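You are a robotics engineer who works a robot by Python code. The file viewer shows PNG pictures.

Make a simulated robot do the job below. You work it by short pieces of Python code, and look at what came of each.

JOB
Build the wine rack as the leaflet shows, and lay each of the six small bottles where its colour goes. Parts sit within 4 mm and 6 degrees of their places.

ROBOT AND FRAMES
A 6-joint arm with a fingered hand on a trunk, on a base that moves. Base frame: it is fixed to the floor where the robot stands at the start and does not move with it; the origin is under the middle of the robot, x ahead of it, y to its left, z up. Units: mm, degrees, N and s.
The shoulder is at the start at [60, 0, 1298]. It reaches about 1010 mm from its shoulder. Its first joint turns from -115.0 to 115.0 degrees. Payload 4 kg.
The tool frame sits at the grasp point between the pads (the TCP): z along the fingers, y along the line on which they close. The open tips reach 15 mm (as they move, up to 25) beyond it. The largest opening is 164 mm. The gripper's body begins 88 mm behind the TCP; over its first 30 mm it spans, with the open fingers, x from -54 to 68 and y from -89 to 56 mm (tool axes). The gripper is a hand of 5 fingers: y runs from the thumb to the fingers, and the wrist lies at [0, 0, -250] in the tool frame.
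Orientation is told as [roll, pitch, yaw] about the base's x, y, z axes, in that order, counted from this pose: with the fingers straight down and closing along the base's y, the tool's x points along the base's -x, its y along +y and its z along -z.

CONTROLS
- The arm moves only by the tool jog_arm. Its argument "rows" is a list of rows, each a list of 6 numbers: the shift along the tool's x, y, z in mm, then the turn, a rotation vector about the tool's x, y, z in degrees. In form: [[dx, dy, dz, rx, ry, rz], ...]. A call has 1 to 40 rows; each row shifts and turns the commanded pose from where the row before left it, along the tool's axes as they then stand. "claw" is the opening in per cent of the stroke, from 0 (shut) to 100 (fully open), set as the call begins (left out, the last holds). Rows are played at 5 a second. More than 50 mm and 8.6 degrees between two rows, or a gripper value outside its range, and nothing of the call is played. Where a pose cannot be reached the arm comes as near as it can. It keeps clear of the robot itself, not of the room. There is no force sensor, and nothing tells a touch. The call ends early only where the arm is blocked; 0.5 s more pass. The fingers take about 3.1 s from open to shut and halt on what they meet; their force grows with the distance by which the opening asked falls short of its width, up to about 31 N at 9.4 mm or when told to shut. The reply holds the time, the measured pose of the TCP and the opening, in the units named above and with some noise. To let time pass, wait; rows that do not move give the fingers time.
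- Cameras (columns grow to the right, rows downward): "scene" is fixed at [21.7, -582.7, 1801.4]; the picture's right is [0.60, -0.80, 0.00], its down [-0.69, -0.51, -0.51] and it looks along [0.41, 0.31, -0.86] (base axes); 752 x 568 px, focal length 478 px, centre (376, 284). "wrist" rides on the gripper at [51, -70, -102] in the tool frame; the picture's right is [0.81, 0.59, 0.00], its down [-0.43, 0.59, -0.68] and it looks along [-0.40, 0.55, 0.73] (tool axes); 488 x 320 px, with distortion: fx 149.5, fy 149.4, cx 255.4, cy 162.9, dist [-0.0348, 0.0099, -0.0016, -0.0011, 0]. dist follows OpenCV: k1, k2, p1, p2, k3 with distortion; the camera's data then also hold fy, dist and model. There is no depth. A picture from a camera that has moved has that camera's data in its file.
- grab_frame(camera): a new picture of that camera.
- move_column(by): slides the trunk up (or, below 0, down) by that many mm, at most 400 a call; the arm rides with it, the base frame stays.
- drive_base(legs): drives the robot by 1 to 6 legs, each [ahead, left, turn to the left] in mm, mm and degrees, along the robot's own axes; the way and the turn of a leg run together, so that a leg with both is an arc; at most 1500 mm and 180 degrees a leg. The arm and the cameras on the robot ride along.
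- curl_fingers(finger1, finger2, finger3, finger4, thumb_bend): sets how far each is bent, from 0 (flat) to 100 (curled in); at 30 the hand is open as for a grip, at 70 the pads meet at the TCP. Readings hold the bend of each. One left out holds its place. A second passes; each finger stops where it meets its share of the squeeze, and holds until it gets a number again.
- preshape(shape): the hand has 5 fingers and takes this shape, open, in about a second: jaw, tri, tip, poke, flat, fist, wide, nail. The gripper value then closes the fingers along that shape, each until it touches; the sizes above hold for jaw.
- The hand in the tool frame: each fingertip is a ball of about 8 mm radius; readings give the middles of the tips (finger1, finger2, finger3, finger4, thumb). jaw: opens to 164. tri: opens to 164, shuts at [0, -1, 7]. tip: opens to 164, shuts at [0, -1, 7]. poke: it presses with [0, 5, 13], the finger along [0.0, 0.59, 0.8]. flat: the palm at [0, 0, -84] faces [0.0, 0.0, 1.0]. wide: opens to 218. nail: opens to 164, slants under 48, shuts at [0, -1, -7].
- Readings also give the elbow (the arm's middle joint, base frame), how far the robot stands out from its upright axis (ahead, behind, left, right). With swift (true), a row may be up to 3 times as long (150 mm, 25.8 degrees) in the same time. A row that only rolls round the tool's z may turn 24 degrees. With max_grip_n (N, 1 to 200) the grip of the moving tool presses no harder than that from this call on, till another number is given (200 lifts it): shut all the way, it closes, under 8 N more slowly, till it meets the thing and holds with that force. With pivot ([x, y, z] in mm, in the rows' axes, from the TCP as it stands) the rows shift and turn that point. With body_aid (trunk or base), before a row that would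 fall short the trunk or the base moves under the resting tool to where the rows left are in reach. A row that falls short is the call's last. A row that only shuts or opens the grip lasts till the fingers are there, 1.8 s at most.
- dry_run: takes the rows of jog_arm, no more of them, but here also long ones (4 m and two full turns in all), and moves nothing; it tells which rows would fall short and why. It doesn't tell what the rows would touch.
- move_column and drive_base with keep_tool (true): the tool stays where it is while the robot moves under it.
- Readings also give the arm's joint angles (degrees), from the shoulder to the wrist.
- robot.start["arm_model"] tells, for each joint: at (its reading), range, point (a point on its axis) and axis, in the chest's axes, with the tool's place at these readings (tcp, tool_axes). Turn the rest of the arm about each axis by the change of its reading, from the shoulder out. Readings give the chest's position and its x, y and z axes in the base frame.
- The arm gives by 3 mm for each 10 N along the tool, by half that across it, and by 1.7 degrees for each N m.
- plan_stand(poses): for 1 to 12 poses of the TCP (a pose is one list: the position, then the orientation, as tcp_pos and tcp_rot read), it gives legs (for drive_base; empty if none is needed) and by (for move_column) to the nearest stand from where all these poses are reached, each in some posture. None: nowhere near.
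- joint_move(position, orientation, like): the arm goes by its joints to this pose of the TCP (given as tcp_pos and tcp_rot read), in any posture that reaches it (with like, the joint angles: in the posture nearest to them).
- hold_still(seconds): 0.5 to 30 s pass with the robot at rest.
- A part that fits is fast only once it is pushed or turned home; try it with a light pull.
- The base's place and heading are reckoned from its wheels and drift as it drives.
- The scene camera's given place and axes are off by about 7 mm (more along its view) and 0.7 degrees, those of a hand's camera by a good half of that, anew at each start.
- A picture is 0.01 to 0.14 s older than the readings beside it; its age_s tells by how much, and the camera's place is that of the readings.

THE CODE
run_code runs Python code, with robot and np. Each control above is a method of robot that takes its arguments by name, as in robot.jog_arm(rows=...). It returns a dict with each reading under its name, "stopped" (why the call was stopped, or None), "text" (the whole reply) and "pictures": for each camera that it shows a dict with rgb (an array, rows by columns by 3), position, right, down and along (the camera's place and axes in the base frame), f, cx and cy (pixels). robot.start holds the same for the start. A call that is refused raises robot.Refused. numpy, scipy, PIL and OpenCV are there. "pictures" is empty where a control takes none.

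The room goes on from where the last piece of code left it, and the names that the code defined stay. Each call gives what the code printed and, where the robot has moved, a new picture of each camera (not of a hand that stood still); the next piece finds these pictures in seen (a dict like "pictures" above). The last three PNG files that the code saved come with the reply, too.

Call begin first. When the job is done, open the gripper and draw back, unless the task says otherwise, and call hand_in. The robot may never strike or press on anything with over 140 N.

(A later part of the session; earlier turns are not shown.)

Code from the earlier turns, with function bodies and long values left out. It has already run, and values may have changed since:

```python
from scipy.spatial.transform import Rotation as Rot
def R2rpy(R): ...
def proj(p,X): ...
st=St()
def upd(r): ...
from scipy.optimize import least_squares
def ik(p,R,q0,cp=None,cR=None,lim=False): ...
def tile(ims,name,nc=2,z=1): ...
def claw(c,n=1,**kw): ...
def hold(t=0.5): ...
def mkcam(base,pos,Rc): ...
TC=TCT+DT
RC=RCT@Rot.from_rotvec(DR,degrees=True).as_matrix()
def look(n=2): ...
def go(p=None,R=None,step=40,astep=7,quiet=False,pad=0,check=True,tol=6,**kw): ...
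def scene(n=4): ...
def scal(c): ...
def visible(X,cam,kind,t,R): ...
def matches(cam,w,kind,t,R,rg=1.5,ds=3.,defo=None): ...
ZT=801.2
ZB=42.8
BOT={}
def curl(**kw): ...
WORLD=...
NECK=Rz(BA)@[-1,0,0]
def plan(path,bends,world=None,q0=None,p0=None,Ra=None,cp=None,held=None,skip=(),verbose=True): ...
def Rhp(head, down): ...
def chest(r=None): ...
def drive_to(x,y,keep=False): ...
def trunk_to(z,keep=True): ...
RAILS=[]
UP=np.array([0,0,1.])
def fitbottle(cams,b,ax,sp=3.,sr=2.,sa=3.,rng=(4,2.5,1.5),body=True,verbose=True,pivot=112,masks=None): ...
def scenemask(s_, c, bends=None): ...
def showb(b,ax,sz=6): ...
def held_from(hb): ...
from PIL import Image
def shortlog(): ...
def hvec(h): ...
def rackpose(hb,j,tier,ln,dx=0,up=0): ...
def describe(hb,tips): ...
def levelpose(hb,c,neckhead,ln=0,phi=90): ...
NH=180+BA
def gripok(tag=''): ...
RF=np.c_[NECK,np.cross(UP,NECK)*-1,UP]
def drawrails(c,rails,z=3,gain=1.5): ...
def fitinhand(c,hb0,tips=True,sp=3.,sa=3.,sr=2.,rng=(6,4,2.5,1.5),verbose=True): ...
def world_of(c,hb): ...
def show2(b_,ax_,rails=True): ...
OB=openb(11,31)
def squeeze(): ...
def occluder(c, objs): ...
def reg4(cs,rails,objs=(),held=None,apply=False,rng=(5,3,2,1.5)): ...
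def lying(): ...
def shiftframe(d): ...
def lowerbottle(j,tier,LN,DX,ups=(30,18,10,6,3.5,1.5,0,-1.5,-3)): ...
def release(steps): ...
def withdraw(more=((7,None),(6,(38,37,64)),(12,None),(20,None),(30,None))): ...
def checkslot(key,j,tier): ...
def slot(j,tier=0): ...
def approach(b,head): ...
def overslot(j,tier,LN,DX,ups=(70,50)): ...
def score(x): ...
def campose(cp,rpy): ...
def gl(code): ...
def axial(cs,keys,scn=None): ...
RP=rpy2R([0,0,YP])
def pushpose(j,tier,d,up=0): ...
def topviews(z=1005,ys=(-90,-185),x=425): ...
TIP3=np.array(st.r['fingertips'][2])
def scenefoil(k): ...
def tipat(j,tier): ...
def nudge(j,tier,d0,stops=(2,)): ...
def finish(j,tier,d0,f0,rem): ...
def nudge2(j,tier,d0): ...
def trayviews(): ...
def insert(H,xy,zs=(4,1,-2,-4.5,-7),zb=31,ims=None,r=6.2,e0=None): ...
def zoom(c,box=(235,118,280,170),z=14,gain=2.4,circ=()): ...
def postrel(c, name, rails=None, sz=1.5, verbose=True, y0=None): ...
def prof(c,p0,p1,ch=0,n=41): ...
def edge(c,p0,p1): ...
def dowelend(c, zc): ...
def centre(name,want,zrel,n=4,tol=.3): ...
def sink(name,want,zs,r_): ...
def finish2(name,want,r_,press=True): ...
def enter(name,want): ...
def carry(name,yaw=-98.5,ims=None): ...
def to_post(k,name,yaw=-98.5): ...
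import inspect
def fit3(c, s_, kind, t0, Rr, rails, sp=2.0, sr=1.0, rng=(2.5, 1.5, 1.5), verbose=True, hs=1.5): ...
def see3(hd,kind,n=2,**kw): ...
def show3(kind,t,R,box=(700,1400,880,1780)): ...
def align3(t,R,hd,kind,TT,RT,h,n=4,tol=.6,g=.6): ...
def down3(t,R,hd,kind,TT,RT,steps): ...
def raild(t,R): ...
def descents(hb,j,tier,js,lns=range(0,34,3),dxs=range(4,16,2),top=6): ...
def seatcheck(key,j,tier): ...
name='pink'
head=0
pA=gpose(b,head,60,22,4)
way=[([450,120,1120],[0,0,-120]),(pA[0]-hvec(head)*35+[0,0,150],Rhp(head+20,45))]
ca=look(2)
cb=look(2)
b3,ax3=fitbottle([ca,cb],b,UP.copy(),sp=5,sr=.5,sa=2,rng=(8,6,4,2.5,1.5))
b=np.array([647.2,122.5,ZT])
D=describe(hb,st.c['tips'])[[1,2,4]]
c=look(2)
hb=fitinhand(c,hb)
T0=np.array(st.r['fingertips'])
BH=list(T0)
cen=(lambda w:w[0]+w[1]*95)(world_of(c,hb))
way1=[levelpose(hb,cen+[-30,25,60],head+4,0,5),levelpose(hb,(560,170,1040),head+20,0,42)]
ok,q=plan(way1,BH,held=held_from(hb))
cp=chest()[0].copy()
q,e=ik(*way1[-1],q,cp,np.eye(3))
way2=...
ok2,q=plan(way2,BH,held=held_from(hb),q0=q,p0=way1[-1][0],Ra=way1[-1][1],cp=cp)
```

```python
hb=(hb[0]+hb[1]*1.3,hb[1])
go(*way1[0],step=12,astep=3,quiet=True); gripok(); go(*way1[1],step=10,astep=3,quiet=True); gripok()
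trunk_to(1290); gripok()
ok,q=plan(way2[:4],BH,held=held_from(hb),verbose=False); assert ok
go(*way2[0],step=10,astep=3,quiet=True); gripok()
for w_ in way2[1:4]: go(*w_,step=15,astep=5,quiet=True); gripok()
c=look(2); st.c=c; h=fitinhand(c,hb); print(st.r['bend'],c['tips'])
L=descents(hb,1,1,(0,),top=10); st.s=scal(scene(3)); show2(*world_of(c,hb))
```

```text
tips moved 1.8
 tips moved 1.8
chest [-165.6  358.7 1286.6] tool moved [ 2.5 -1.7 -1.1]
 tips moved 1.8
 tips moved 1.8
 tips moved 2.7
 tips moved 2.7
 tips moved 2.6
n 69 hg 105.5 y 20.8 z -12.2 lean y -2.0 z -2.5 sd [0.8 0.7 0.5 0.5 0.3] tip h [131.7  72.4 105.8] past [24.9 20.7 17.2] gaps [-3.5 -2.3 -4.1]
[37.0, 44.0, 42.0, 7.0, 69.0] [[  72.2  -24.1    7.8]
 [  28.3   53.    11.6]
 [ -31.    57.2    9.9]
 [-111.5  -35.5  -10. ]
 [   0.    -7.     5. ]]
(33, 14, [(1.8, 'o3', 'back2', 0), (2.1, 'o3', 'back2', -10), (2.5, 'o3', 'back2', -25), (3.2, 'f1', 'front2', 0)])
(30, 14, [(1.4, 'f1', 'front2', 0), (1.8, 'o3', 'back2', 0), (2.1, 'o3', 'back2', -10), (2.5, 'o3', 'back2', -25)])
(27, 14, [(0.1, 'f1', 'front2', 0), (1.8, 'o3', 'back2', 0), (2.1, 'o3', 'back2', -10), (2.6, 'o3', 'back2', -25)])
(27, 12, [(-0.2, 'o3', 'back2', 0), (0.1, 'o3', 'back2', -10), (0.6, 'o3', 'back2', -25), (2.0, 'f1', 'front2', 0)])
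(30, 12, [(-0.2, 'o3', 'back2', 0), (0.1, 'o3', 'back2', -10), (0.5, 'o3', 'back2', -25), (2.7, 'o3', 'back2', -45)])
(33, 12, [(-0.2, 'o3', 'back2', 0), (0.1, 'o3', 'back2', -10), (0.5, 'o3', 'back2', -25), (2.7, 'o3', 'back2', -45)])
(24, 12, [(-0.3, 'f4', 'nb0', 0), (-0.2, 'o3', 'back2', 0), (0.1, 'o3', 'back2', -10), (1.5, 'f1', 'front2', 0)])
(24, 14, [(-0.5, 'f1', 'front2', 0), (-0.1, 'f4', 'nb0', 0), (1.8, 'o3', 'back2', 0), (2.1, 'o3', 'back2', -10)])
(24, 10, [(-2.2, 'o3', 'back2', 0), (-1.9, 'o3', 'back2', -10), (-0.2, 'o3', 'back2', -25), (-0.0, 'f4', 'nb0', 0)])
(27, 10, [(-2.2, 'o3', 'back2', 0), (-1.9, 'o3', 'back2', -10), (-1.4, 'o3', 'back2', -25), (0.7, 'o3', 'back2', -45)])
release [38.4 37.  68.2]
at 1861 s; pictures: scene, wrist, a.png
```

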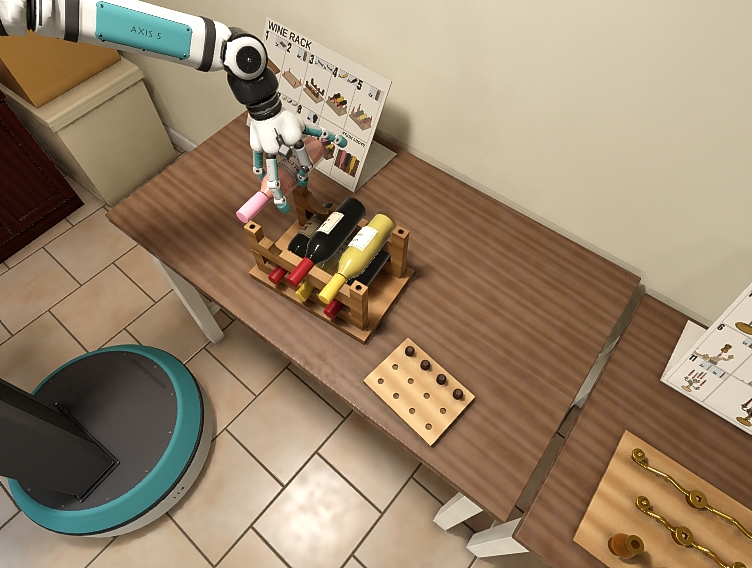

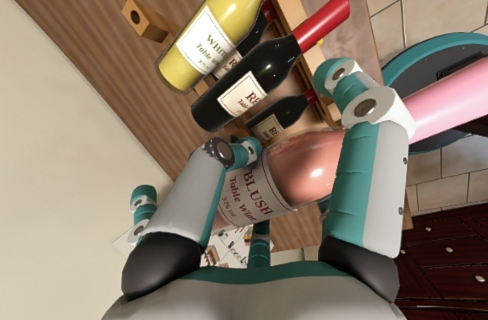

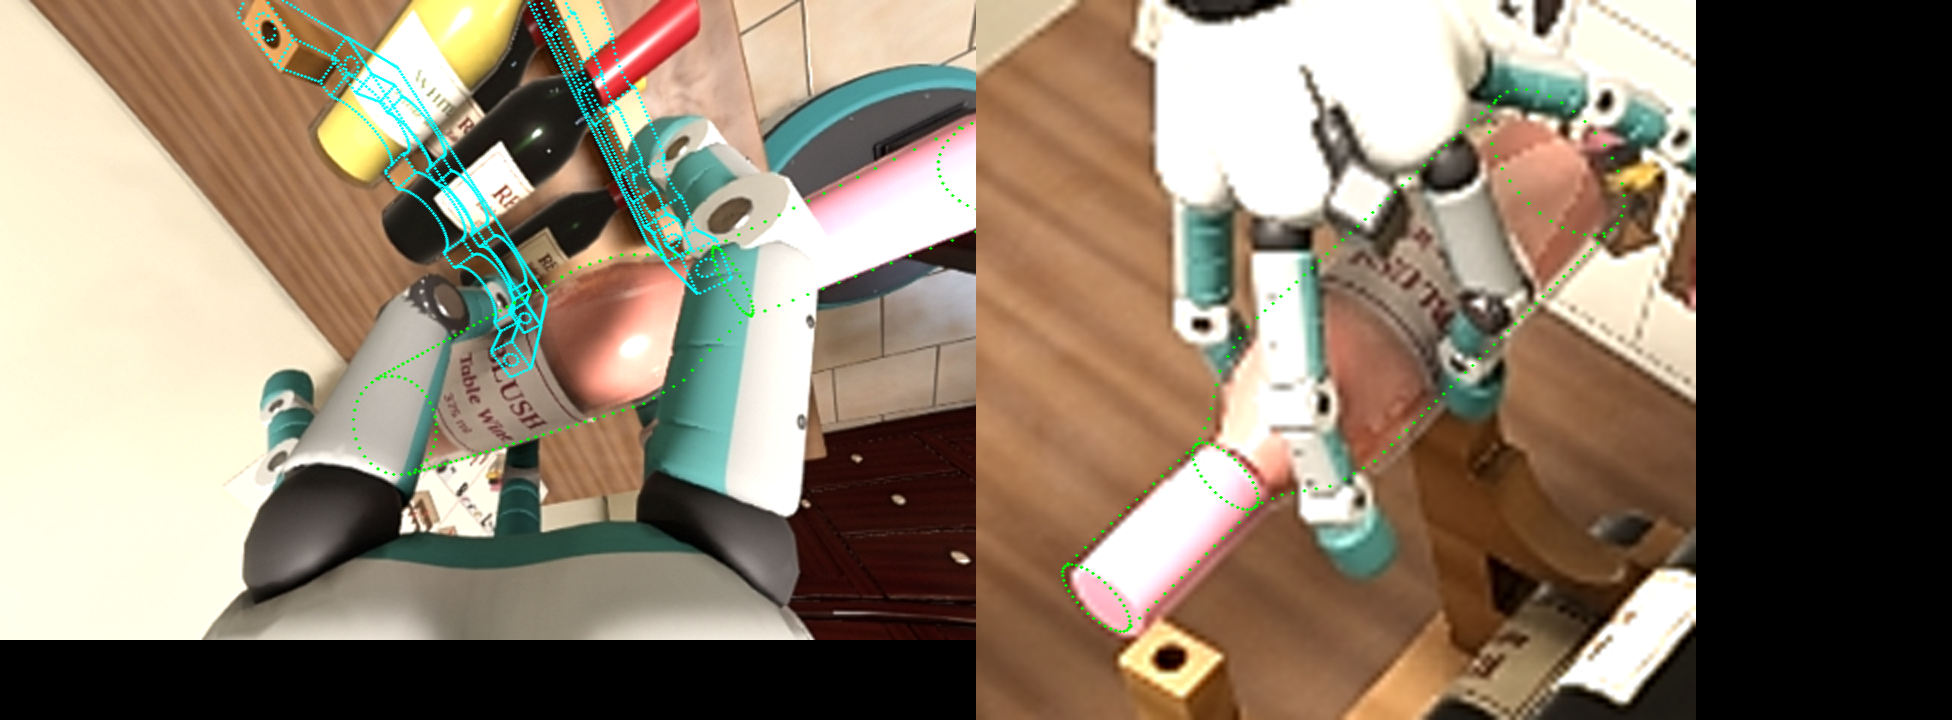

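```python
LN,DX=31,14; j,tier=1,1
pp=rackpose(hb,j,tier,LN,DX,90); ok,_=plan([pp,rackpose(hb,j,tier,LN,DX,50),rackpose(hb,j,tier,LN,DX,0)],np.array(st.r['fingertips'])); assert ok
go(*pp,step=15,astep=4,quiet=True); gripok()
Y,h=overslot(j,tier,LN,DX)
bw,aw=world_of(st.c,hb); b2,a2=fitbottle([st.c,st.s],bw,aw,sp=2,sr=1,sa=3,masks={1:scenemask(st.s,st.c)}); print((b2-bw)@RF,(a2-aw)@RF*100)
```

```text
[ 473.9  -74.3 1039.5] q [ 29.  51.  77. -41.  39. -93.] margin 34 (j6) err 0.0 dq 9 (29.6, 'f3', 'back2')
[473.9 -74.3 999.5] q [ 29.  56.  76. -44.  37. -90.] margin 43 (j6) err 0.0 dq 2 (14.8, 'f3', 'back2')
[473.9 -74.3 949.5] q [ 29.  61.  74. -47.  35. -86.] margin 45 (j6) err 0.0 dq 2 (2.0, 'f1', 'front2')
 tips moved 2.6
cmd-meas [ 1.3 -1.4 -0.5] [ 0.2 -0.   0. ] tips [  72.2  -24.1    7.8   28.3   53.    11.6  -31.    57.2    9.9 -111.5  -35.5  -10.     0.    -7.     5. ]
  neckward 14.1 | at back rail left,up [ 0.9 69.5] | at front rail [ 0.5 69.7]
cmd-meas [ 1.4 -0.3 -0.3] [ 0.3 -0.1 -0. ] tips [  72.2  -24.1    7.8   28.3   53.    11.6  -31.    57.2    9.9 -111.5  -35.5  -10.     0.    -7.     5. ]
  neckward 14.2 | at back rail left,up [-0.5 49.4] | at front rail [-0.9 49.6]
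drift [0.35, -2.12, 0.54, -1.19] sd [0.13, 0.24, 0.24, 0.08] n [14, 3, 56, 120] rms 0.52
drift [1.45, -1.88, 0.73, -1.16] sd [0.13, 0.29, 0.22, 0.09] n [16, 46, 116] rms 0.55
drift [0.27, -4.69, -0.62, -0.03] sd [0.07, 0.27, 0.18, 0.05] n [22, 54, 111] rms 0.60
n 76 hg 100.4 y 20.4 z -12.7 lean y -1.6 z -2.0 sd [0.6 0.6 0.4 0.4 0.3] tip h [126.9  67.6 100.5] past [25.2 21.5 17.7] gaps [-3.5 -1.6 -4.6]
n [35, 84] moved [ 0.7  1.2 -1. ] tilt [ 0.  -0.6 -0.8] sd [1.19, 0.72, 0.43, 0.6, 0.38]
[-0.8  2.4  0.5] [-0.  -1.1 -1.3]
at 1866 s; pictures: scene, wrist, a.png
```

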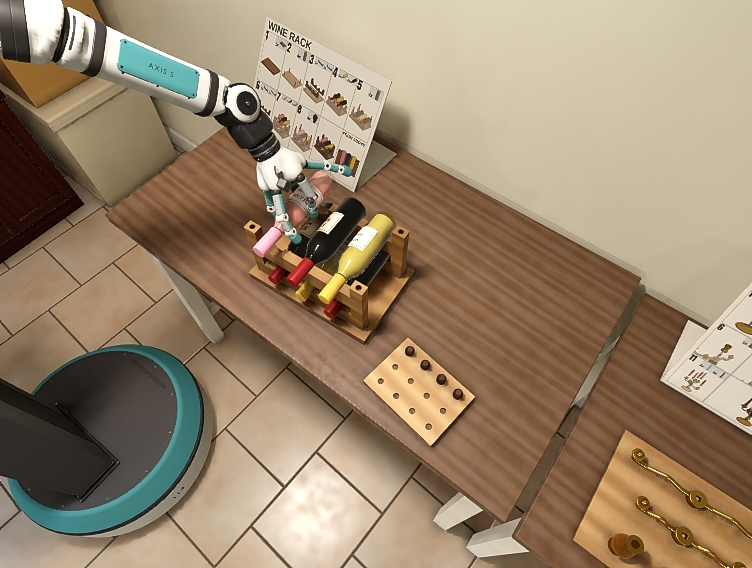

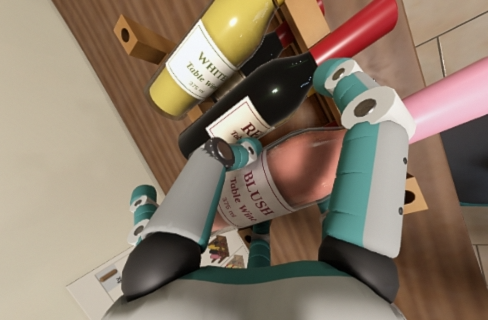

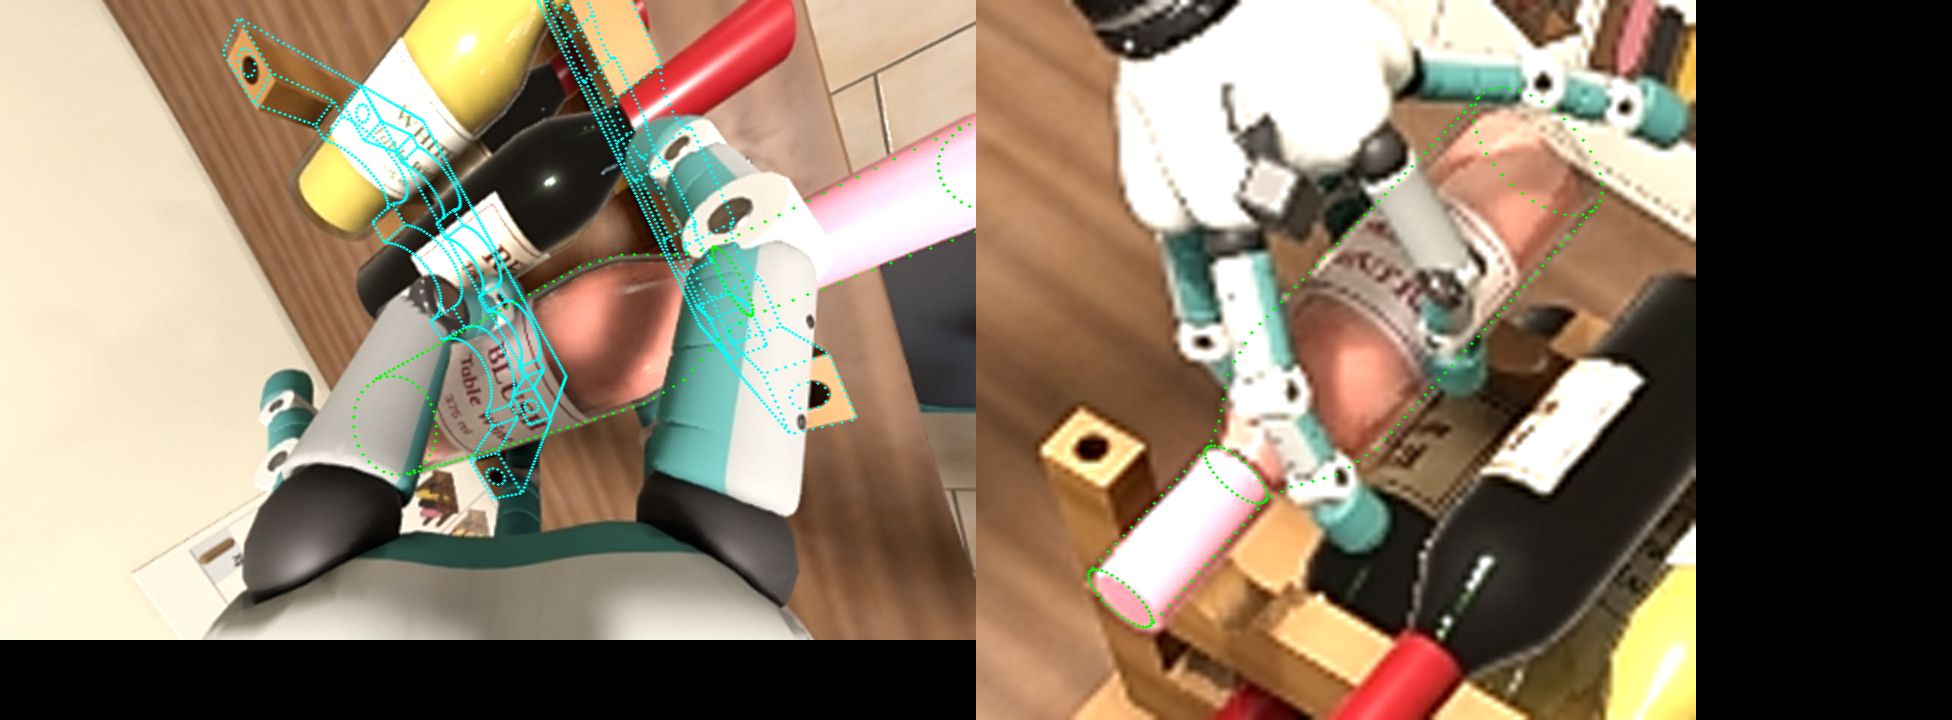

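```python
def reg6(c,held=None,rng=(4,3,2,1.5),sr=.4,sp=3):
    y=np.zeros(6); oc=occluder(c,lying()+([world_of(c,held)] if held else []))
    def wc(y):
        E=Rot.from_rotvec(y[3:],degrees=True).as_matrix(); p=c['tp']+y[:3]; R=E@c['tR']; d=mkcam(c,p+R@TC,R@RC); d['tp'],d['tR']=p,R; return d
    for rg in rng:
        M=[]; cam=wc(y)
        for kd,t,R in RAILS:
            m=matches(cam,1,kd,t,R,rg=rg,ds=1.5)
            if not m: continue
            W=m[1]@R.T+t; k=oc(cam,W)
            for k2,t2,R2 in RAILS:
                if t2 is not t: k&=visible((W-t2)@R2,cam,k2,t2,R2)
            if k.sum()>2: M.append((W[k],m[2][k],m[3][k],m[4][k]))
        def f(y):
            r_=np.concatenate([((proj(wc(y),W)-q)*n).sum(1)*w/.6 for W,q,n,w in M]); return np.r_[np.sign(r_)*np.sqrt(np.log1p(r_**2)),y[:3]/sp,y[3:]/sr]
        so=least_squares(f,y); y=so.x
    print('hand',np.round(y,2).tolist(),'sd',np.round(np.sqrt(np.diag(np.linalg.inv(so.jac.T@so.jac))),2).tolist(),[len(m[0]) for m in M],'rms %.2f'%np.sqrt(np.mean(so.fun**2))); return y,wc(y)
c=look(3); y6,c6=reg6(c,hb); reg6(st.c,hb)
A=drawrails(c,RAILS,z=6,gain=1.5); B=drawrails(c6,RAILS,z=6,gain=1.5)
cut=lambda I:np.concatenate([I[0:420,600:1080],I[1260:1680,1300:1780],I[960:1380,2250:2730],I[0:420,1600:2080]],1)
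Image.fromarray(np.concatenate([cut(A),cut(B)],0)).save('a.png')
```

```text
hand [1.51, -4.31, 2.69, 0.94, 0.27, -0.42] sd [0.2, 0.29, 0.17, 0.08, 0.12, 0.03] [43, 119, 233] rms 0.53
hand [1.59, -4.36, 2.75, 0.96, 0.29, -0.42] sd [0.2, 0.29, 0.17, 0.08, 0.12, 0.03] [43, 119, 235] rms 0.53
at 1867 s; pictures: scene, wrist, a.png
```

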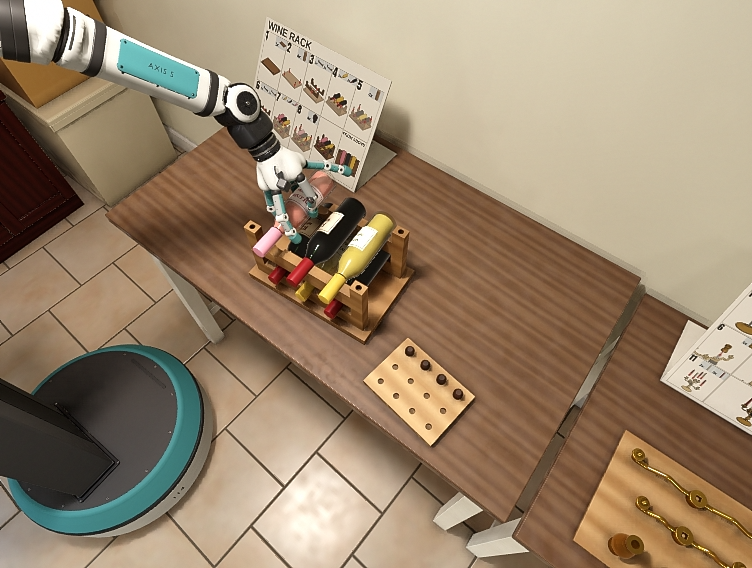

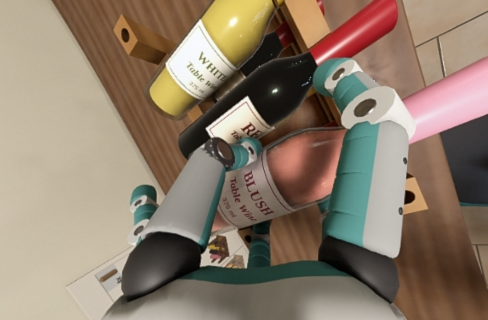

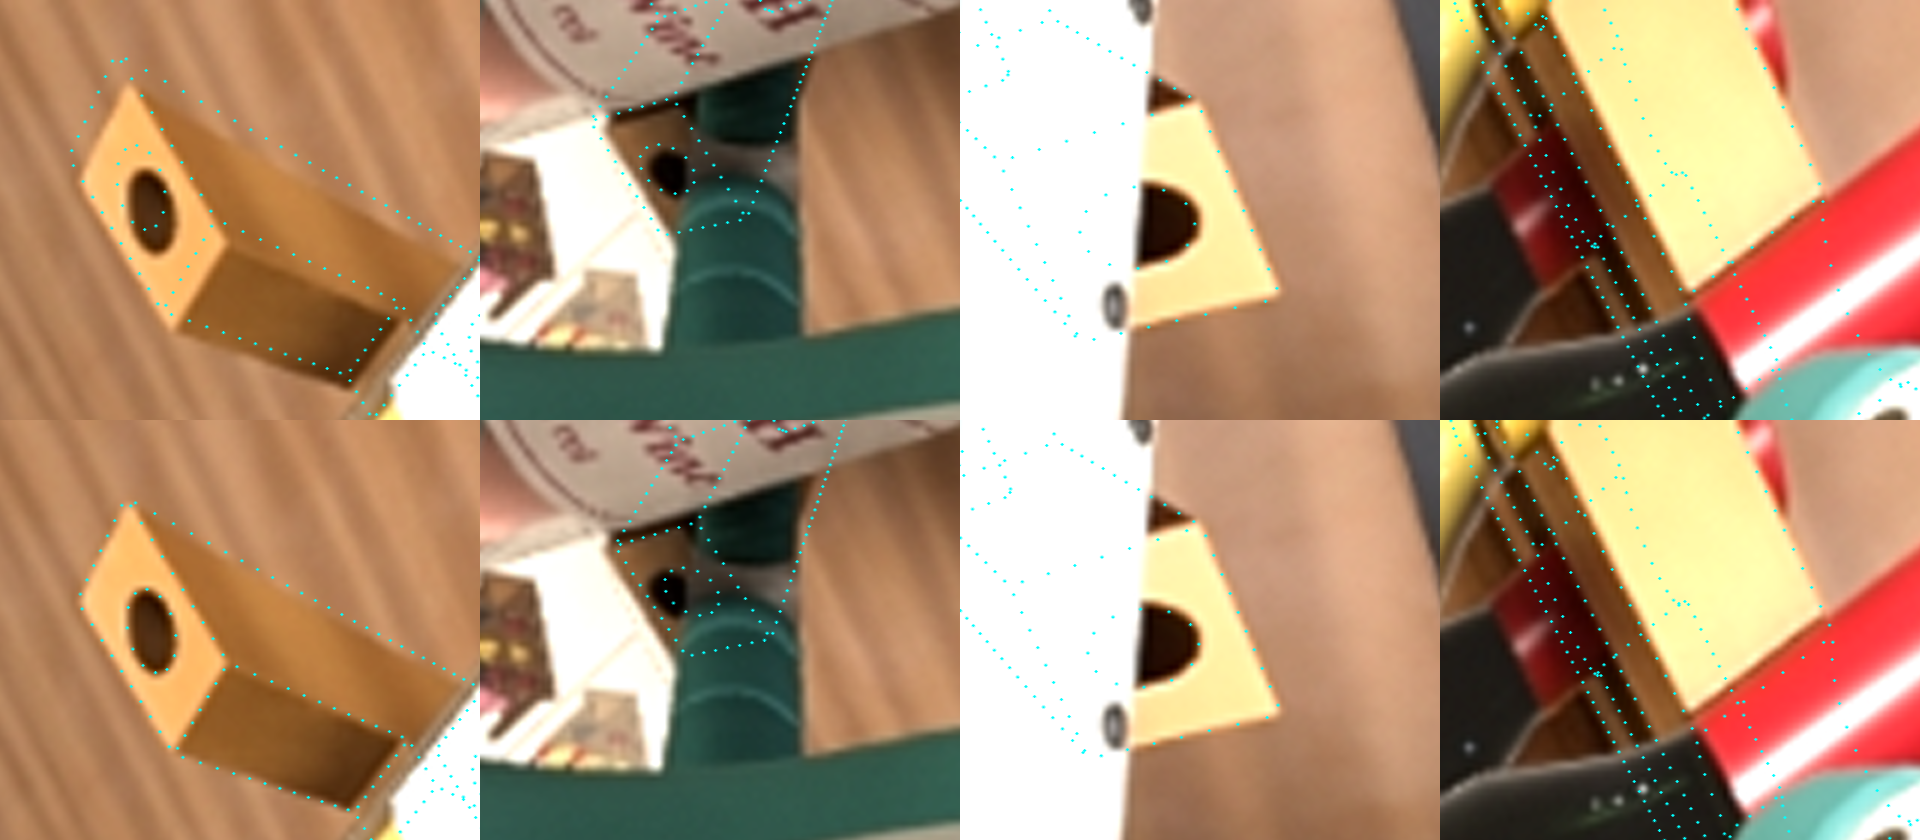

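```python
_,tF,RF2=RAILS[2]; _,tB,RB2=RAILS[3]; fp=lambda *a:tF+RF2@np.array(a,float); bp=lambda *a:tB+RB2@np.array(a,float)
pts=[(bp(0,-135,80),(752,211)),(bp(-11,-150,80),(730,85)),(bp(11,-150,80),(680,180)),(bp(11,-120,80),(778,330)),(bp(-11,-120,80),(828,242)),(bp(0,135,80),(1491,1432)),(bp(11,120,80),(1427,1380)),(fp(-11,150,80),(2570,1252)),(fp(-11,120,80),(2490,1062)),(fp(11,-15,ZB),(1852,290))]
W=np.array([p for p,_ in pts]); Q=(np.array([q for _,q in pts])+.5)/6-.5
print(np.round(proj(c,W)-Q,1).tolist())
def wc6(c,y):
    E=Rot.from_rotvec(y[3:],degrees=True).as_matrix(); p=c['tp']+y[:3]; R=E@c['tR']; d=mkcam(c,p+R@TC,R@RC); d['tp'],d['tR']=p,R; return d
for sr in (.1,.3,1):
    so=least_squares(lambda y:np.r_[(proj(wc6(c,y),W)-Q).ravel()/.6,y[:3]/3,y[3:]/sr],np.zeros(6)); print(sr,np.round(so.x,2),np.round(proj(wc6(c,so.x),W)-Q,1).tolist())
s_=scal(scene(4)); bw,aw=world_of(c,hb); b2,a2=fitbottle([s_],bw,aw,sp=3,sr=.5,sa=3,masks={0:scenemask(s_,c)}); print((b2+a2*200-bw-aw*200))
for k in ('U0','U-1'):
    b2,a2=fitbottle([s_],WORLD[k][1],NECK.copy(),sp=3,sr=.5,sa=3,masks={0:scenemask(s_,c)})
```

```text
[[-1.9, -3.9], [-2.4, -5.4], [-2.0, -3.8], [-2.7, -3.2], [-2.1, -3.9], [-0.7, -0.5], [-2.9, 0.1], [0.1, 0.9], [-0.5, -0.2], [-1.3, 1.2]]
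0.1 [ 0.2 -1.5  1.6  0.  -0.1 -0.4] [[0.5, -0.6], [0.1, -1.6], [0.6, -0.3], [-0.4, -0.3], [0.1, -0.8], [1.0, -0.4], [-1.1, 0.4], [0.4, 0.5], [-0.4, -0.2], [-1.0, 3.0]]
0.3 [-0.1 -1.3  1.6  0.1 -0.5 -0.5] [[0.3, -0.2], [-0.2, -1.1], [0.5, 0.2], [-0.4, 0.1], [-0.1, -0.4], [1.2, -0.8], [-0.9, 0.0], [0.9, 0.3], [-0.1, -0.5], [-1.3, 2.2]]
1 [-0.3 -1.2  1.6  0.3 -0.8 -0.5] [[0.3, -0.1], [-0.3, -1.0], [0.5, 0.3], [-0.4, 0.2], [-0.2, -0.3], [1.2, -1.1], [-0.8, -0.3], [0.9, 0.5], [-0.0, -0.4], [-1.4, 1.8]]
n [94] moved [ 0.2 -0.1 -0.6] tilt [ 0.  -0.5 -0.3] sd [2.43, 1.33, 1.09, 0.45, 0.3]
[ 0.3 -0.8 -1.1]
n [114] moved [-0.5 -0.2  0.4] tilt [ 0.  -0.2 -0.1] sd [2.25, 1.48, 1.13, 0.42, 0.3]
n [116] moved [-1.  -0.8 -0.5] tilt [-0.   0.2  0.1] sd [2.12, 1.66, 1.1, 0.41, 0.33]
at 1867 s; pictures: none, as the robot has not moved
```

```python
shiftframe([.2,-1.5,1.2]); hb=(h[0]+h[1]*1.1+[0,.4,.8],h[1]); T0=np.array(st.r['fingertips']); DX=13.5
lowerbottle(j,tier,LN,DX,ups=(30,18,9,5,2.5,.5,-1.5,-3))
```

```text
cmd-meas [ 1.2  0.1 -1.2] [ 0.3 -0.2  0.1] tips [  72.2  -24.1    7.8   28.3   53.    11.6  -31.    57.2    9.9 -111.5  -35.5  -10.     0.    -7.     5. ]
  neckward 13.3 | at back rail left,up [-0.9 30.5] | at front rail [-0.6 30.9]
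 tips moved 0.0
cmd-meas [ 1.1 -1.6 -1.3] [ 0.4 -0.3  0.2] tips [  72.2  -24.1    7.8   28.3   53.    11.6  -31.    57.2    9.9 -111.5  -35.5  -10.     0.    -7.     5. ]
  neckward 13.3 | at back rail left,up [ 1.  18.3] | at front rail [ 1.4 18.7]
 tips moved 0.0
cmd-meas [ 2.1  0.1 -0.4] [0.3 0.  0.3] tips [  72.2  -24.1    7.8   28.3   53.    11.6  -31.    57.2    9.9 -111.5  -35.5  -10.     0.    -7.     5. ]
  neckward 14.4 | at back rail left,up [-1.1  8.6] | at front rail [-0.7  8.1]
 tips moved 0.0
cmd-meas [ 2.7 -0.2 -1.3] [0.3 0.1 0.4] tips [  72.2  -24.1    7.8   28.3   53.    11.6  -31.    57.2    9.9 -111.5  -35.5  -10.     0.    -7.     5. ]
  neckward 14.5 | at back rail left,up [-0.5  5.8] | at front rail [0.1 5.3]
 tips moved 0.0
cmd-meas [ 1.4 -0.3 -0.9] [0.3 0.1 0.3] tips [  71.6  -23.7    8.1   28.3   53.    11.6  -31.    57.2    9.9 -111.5  -35.5  -10.     0.    -7.     5. ]
  neckward 13.3 | at back rail left,up [-0.4  2.9] | at front rail [0.  2.2]
 tips moved 0.0
cmd-meas [ 1.  -0.4 -3. ] [0.2 0.1 0.3] tips [  71.7  -23.7    6.8   28.3   53.    11.6  -30.    56.5   10.2 -111.5  -35.5  -10.     0.    -7.     5. ]
  neckward 12.9 | at back rail left,up [-0.3  3. ] | at front rail [0.1 2.5]
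 tips moved 1.0
touch at 0.5
[(2.9, 'f1', 'front2'), (6.6, 'f3', 'back2'), (6.7, 'f1', 'U0'), (8.1, 'th', 'U0'), (10.8, 'f2', 'L1'), (11.2, 'f4', 'U0')]
at 1876 s; pictures: scene, wrist, a.png
```

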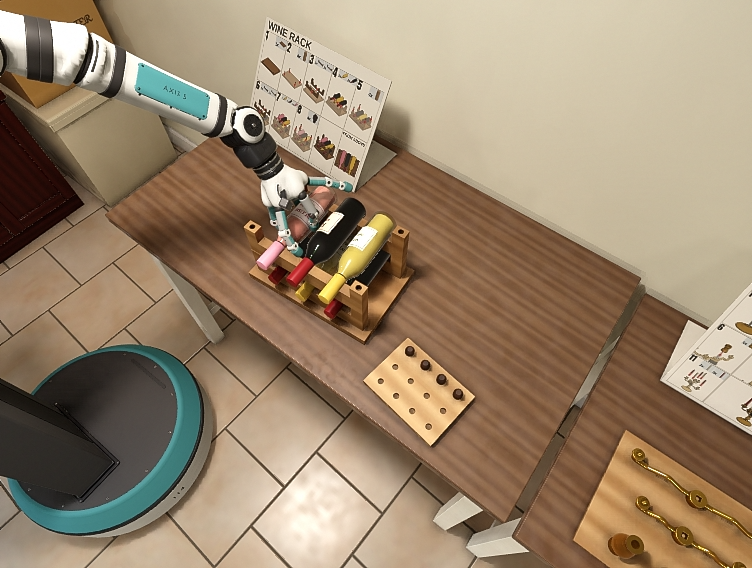

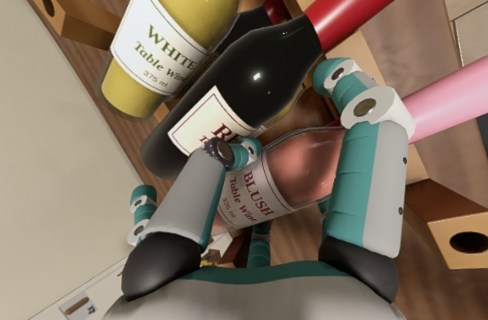

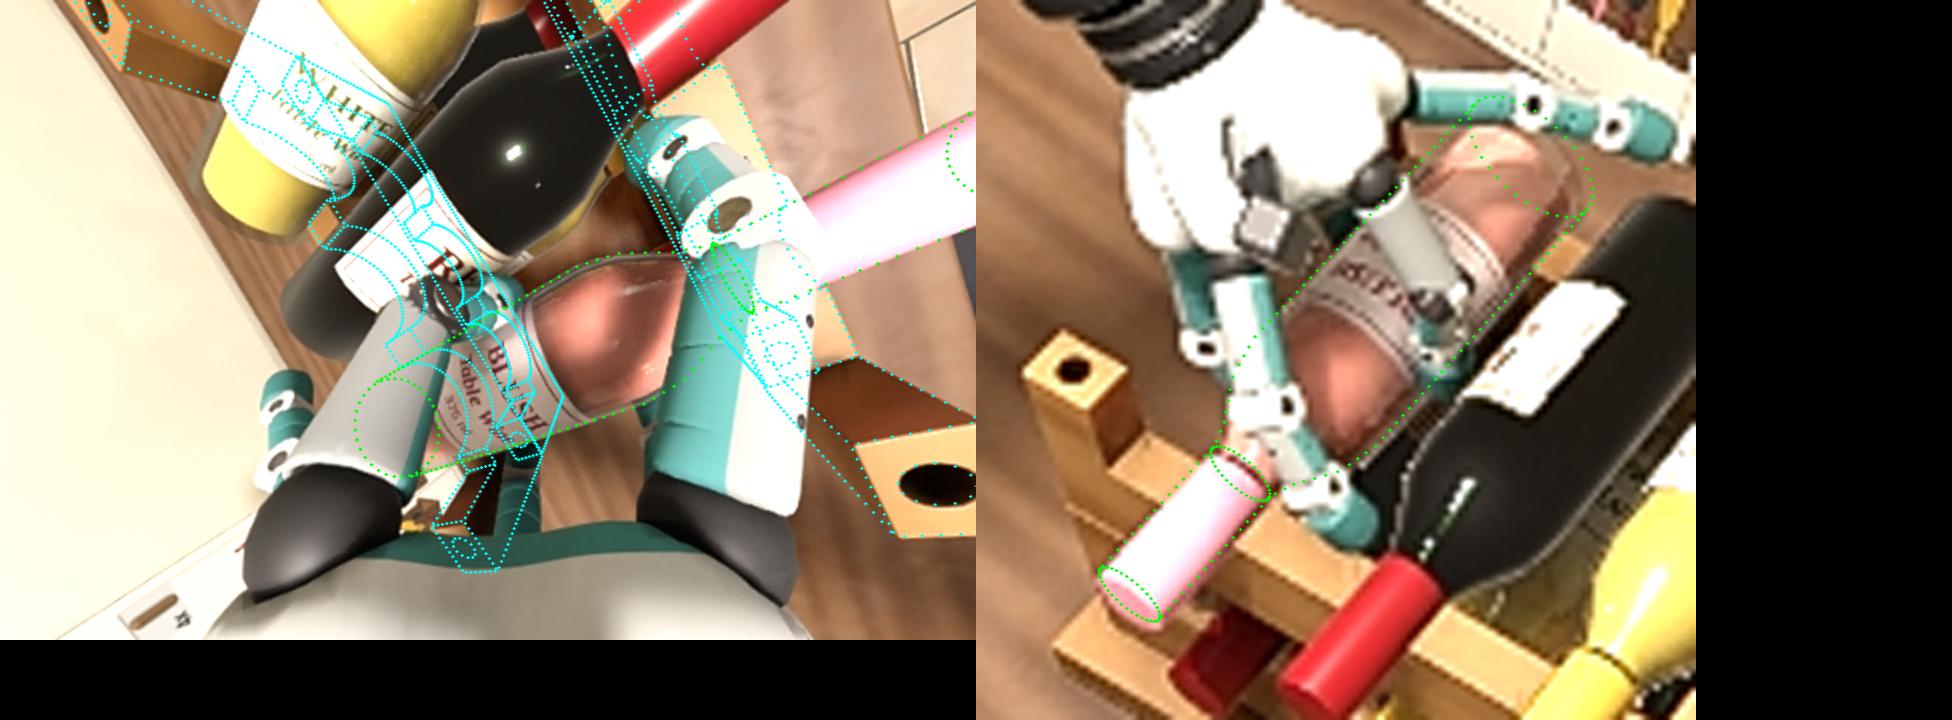

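```python
go(st.p+[0,0,.5],quiet=True); bseat,aseat=world_of(st.c,hb)
release([(42,41,68),(38.5,37.5,66)])
seatcheck('U1',1,1); st.s=scal(scene(3)); show2(WORLD['U1'][1],NECK)
```

```text
t 1877.1 bend [37.0, 42.0, 41.0, 7.0, 69.0] f2 [31.8 56.1 12. ] f3 [-32.6  58.1  10. ] th [ 0.4 -9.1  5.9]
  t 1878.4 bend [37.0, 39.0, 38.0, 7.0, 66.0] f2 [35.2 60.8 11. ] f3 [-36.2  64.2  10.2] th [  0.1 -14.8   5.7]
cmd-meas [ 2.1 -1.3 -1.5] [[71.4, -24.3, 7.7], [35.2, 60.8, 11.0], [-36.2, 64.2, 10.2], [-111.5, -35.5, -10.0], [0.1, -14.3, 7.1]]
0 [(1.4, 'f1', 'front2'), (1.6, 'f2', 'U1'), (1.8, 'th', 'U0'), (1.9, 'f3', 'U1'), (2.0, 'th', 'U1')]
7 [(-0.5, 'th', 'U1'), (2.2, 'f2', 'U1'), (2.8, 'f3', 'U1'), (5.8, 'f1', 'front2'), (6.2, 'th', 'U0')]
13 [(-1.6, 'th', 'U1'), (2.8, 'f2', 'U1'), (3.7, 'f3', 'U1'), (7.1, 'f3', 'back2'), (10.4, 'f1', 'front2')]
25 [(-0.8, 'th', 'U1'), (3.9, 'f2', 'U1'), (5.2, 'f3', 'U1'), (7.5, 'f3', 'back2'), (18.6, 'f1', 'U1')]
45 [(7.8, 'th', 'U1'), (9.8, 'f2', 'U1'), (11.1, 'f3', 'back2'), (12.2, 'f3', 'U1'), (24.5, 'f1', 'U1')]
75 [(12.8, 'f3', 'back2'), (29.7, 'f2', 'U1'), (30.5, 'th', 'U1'), (32.8, 'f3', 'U1'), (34.6, 'f2', 'front2')]
at 1879 s; pictures: scene, wrist, a.png
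```

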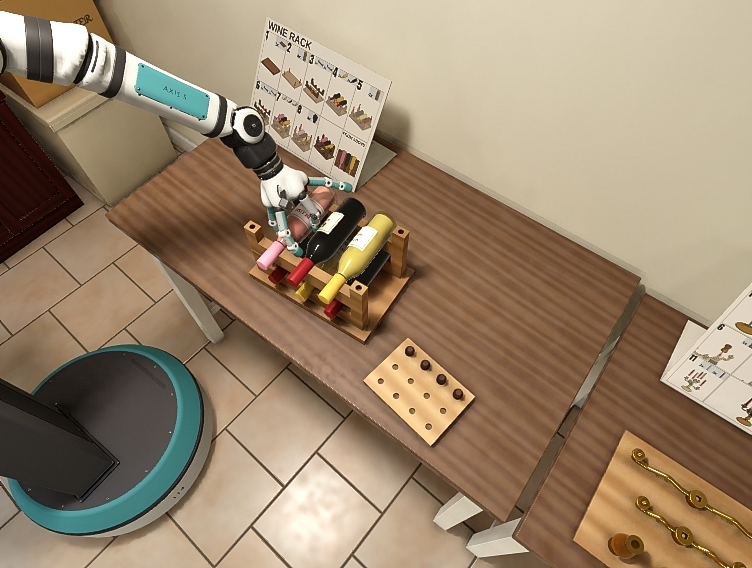

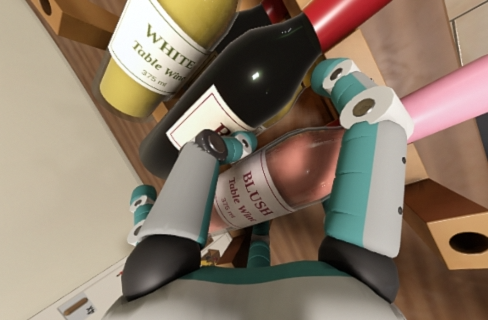

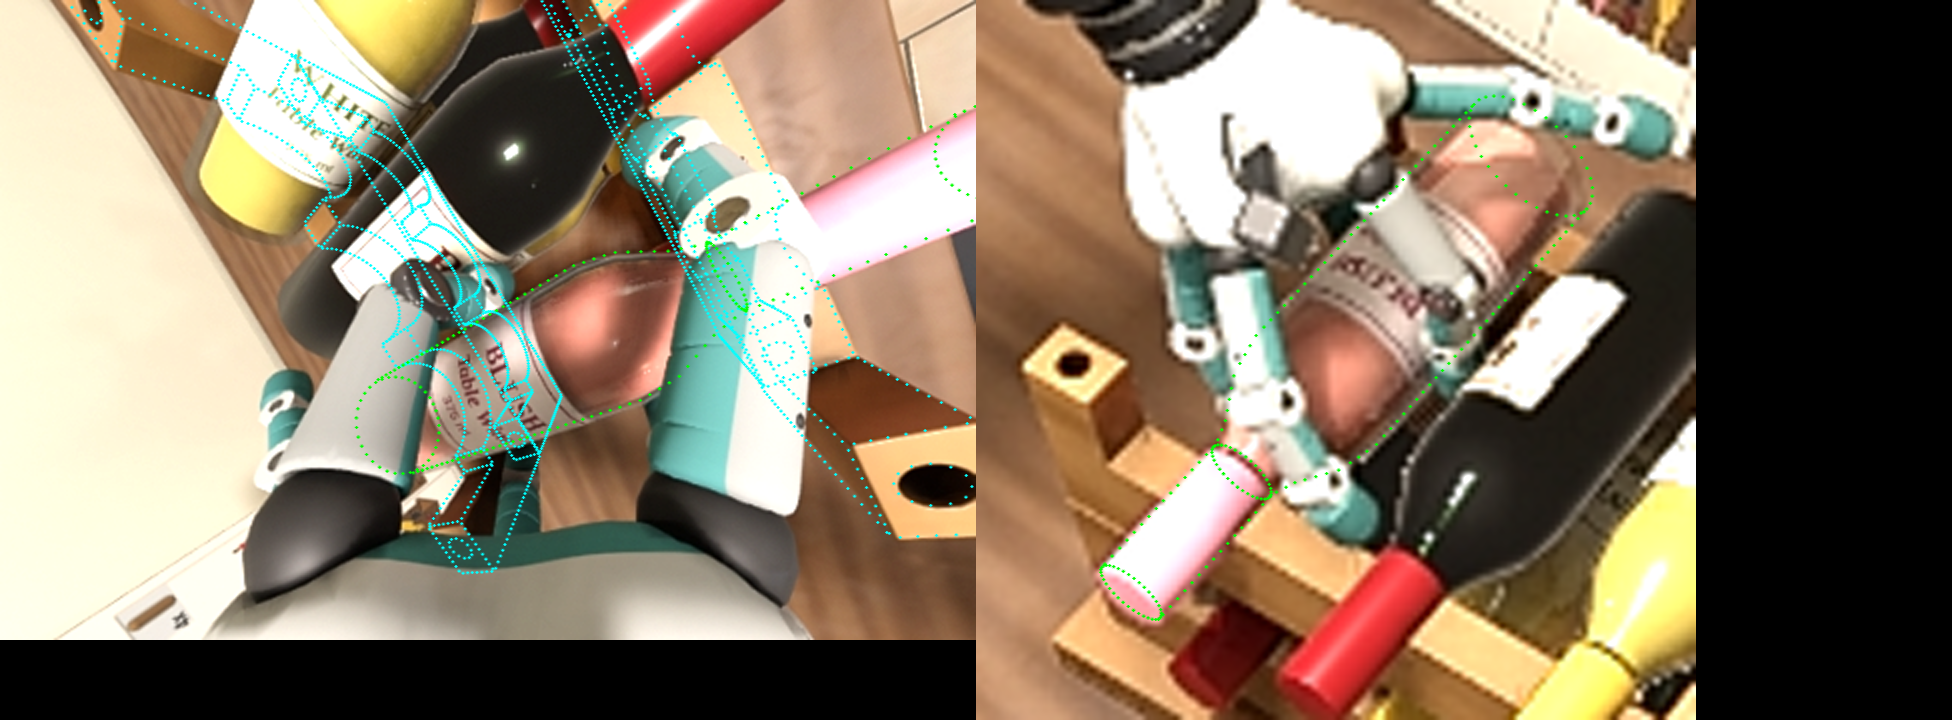

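```python
withdraw(((4,None),(4,(37.5,36.5,64)),(5,(37,36,62.5)),(12,(37,36,61.5)),(20,None),(30,None)))
for k,j_ in (('U1',1),('U0',0),('U-1',-1)):
    b_,a_=checkslot(k,j_,1); WORLD[k]=('bottle',slot(j_,1)+NECK*((b_-slot(j_,1))@NECK),NECK.copy())
    if j_==1: show2(b_,a_)
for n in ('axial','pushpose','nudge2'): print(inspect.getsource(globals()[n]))
print(TIP3)
```

```text
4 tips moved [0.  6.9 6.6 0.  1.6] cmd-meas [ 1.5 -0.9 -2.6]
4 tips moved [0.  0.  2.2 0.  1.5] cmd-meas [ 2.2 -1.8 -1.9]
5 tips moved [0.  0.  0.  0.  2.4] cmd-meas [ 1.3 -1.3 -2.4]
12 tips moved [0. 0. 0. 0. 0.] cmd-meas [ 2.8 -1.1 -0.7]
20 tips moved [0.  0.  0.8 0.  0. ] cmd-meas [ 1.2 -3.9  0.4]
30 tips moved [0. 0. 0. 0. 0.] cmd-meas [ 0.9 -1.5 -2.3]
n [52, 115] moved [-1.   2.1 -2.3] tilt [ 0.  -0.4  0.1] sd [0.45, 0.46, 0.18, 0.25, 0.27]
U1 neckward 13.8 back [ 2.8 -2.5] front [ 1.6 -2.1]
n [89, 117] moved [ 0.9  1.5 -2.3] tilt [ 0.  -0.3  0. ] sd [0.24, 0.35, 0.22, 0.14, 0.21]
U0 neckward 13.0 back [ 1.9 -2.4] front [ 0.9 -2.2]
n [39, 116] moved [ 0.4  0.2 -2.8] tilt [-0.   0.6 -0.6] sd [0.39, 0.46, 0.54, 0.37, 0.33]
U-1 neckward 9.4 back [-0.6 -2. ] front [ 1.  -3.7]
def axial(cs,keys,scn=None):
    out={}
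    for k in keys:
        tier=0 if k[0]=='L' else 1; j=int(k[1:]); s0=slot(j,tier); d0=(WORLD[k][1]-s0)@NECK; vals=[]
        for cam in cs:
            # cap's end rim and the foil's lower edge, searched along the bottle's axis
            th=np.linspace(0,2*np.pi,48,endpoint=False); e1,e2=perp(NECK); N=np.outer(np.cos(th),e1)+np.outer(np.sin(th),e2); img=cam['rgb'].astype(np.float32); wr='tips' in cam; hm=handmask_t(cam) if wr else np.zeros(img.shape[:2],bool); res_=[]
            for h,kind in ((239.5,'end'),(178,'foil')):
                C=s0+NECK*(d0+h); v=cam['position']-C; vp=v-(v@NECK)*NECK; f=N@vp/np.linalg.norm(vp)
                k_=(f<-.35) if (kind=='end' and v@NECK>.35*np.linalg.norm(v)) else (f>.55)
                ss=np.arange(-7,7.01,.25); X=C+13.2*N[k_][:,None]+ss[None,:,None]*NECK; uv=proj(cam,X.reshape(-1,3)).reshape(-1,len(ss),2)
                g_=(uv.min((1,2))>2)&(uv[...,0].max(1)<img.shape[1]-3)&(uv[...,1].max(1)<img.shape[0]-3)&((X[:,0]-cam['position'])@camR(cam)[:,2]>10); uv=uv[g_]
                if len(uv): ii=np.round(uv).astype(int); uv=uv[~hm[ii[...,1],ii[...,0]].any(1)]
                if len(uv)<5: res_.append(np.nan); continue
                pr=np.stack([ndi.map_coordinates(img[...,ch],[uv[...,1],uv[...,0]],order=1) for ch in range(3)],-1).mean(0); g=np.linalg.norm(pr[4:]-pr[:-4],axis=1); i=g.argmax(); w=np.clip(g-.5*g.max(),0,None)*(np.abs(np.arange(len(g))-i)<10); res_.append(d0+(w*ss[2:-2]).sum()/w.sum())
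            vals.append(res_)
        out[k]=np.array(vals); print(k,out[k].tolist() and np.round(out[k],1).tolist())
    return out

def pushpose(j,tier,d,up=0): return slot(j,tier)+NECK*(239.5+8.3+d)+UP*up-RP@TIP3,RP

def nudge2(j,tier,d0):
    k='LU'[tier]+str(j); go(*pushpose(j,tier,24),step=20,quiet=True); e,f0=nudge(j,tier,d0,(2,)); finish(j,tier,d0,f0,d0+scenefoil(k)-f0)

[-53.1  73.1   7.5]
at 1892 s; pictures: scene, wrist, a.png
```

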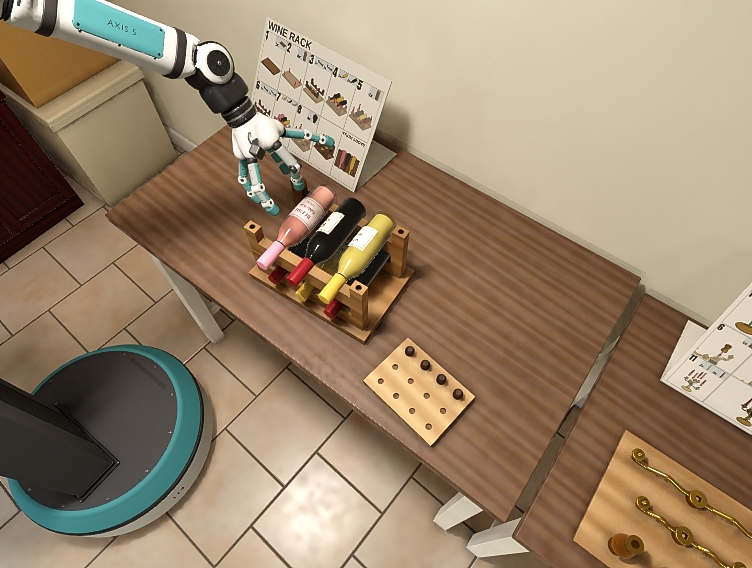

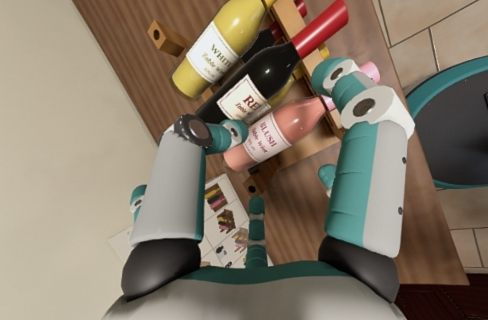

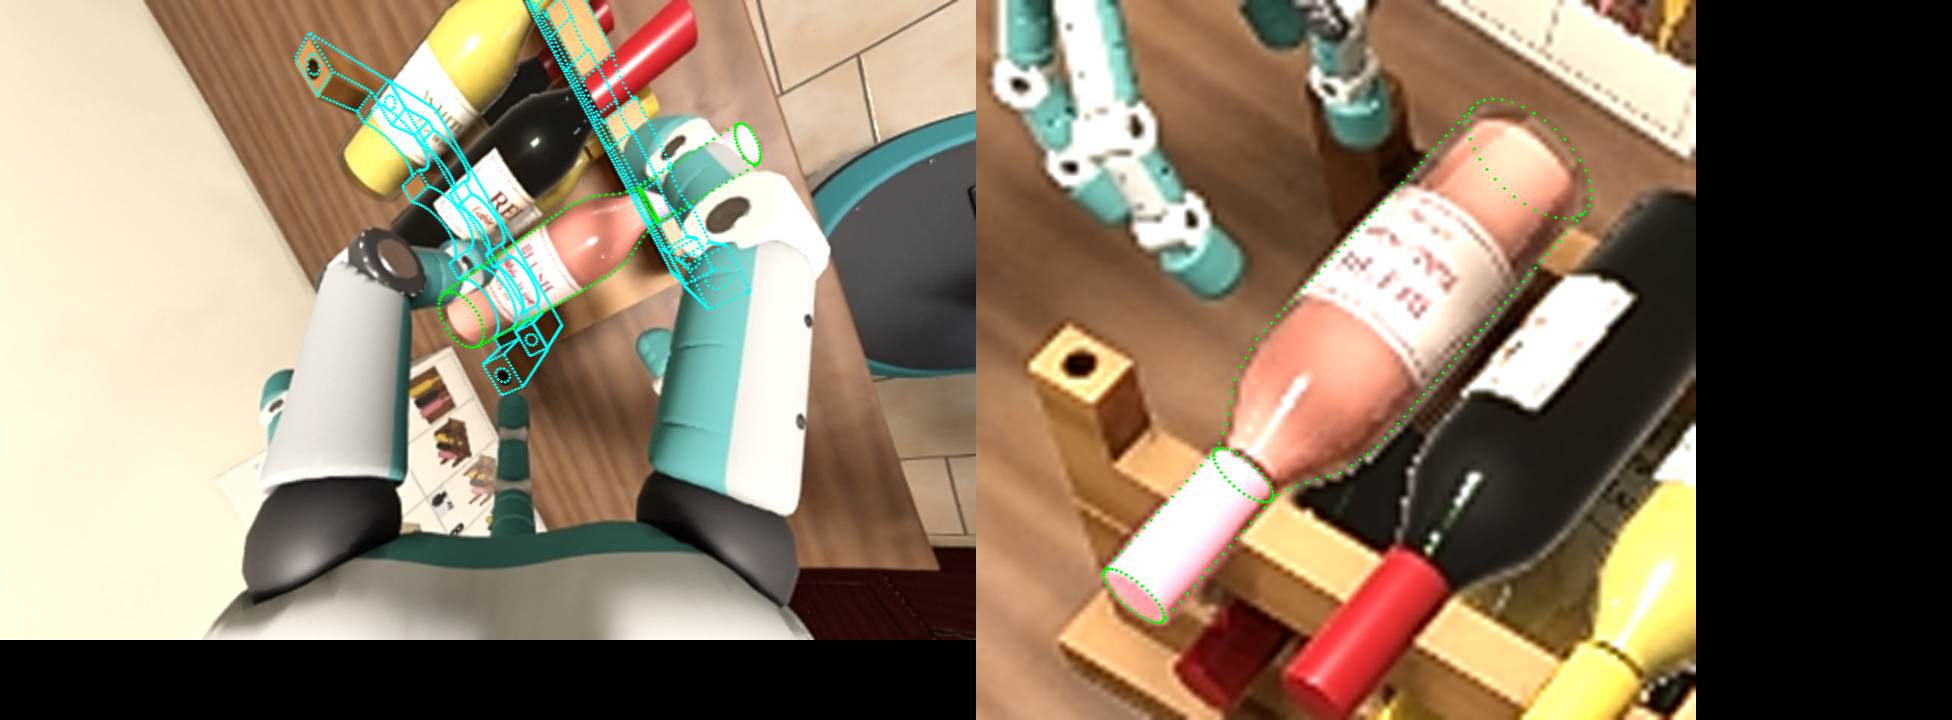

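```python
print(R2rpy(RP))
go(st.p+[0,0,40],quiet=True); ok,_=plan([([400,250,1130],[0,0,-50])],np.array(st.r['fingertips'])); assert ok
go([400,250,1130],[0,0,-50],quiet=True); upd(robot.preshape(shape='jaw')); claw(3,2,max_grip_n=31); hold(1.5)
drive_to(-185,-110)
cs=topviews(z=1085,ys=(-185,-75),x=425); reg4(cs,RAILS,lying(),rng=(9,7,5,3,2,1.5),apply=True)
cs=topviews(z=1075,ys=(-75,-185),x=415); reg4(cs,RAILS,lying(),rng=(3,2,1.5))
o=axial(cs,['U1','U0','U-1','L1','L0','L-1'])
tile([drawrails(c_,RAILS,z=2) for c_ in cs],'a.png')
```

```text
[  0.    0.  -50.2]
[ 400.  250. 1130.] q [ 13.  23. 105.   0.  52. -52.] margin 28 (j6) err 0.0 dq 3 (81.8, 'f3', 'back2')
base (array([-190.3,  -98.8]), np.float64(-0.232569507845941)) tool [ 374.  -212.9 1131.6] [ -0.2  -0.4 -51. ]
drift [-1.98, -6.5, -0.92, -0.11] sd [0.04, 0.08, 0.12, 0.02] n [145, 25, 359, 74, 146, 26, 370, 53] rms 0.49
drift [0.74, 0.2, -0.21, 0.02] sd [0.04, 0.07, 0.12, 0.02] n [153, 21, 376, 45, 132, 15, 355, 85] rms 0.48
U1 [[13.9, 15.0], [13.6, 14.7]]
U0 [[13.7, 14.1], [13.7, 13.8]]
U-1 [[9.0, 9.3], [8.8, 9.2]]
L1 [[-0.1, -6.2], [-1.5, -6.3]]
L0 [[0.9, -3.8], [-0.7, -6.1]]
L-1 [[0.8, -4.7], [2.5, -4.4]]
at 1913 s; pictures: scene, wrist, a.png
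```

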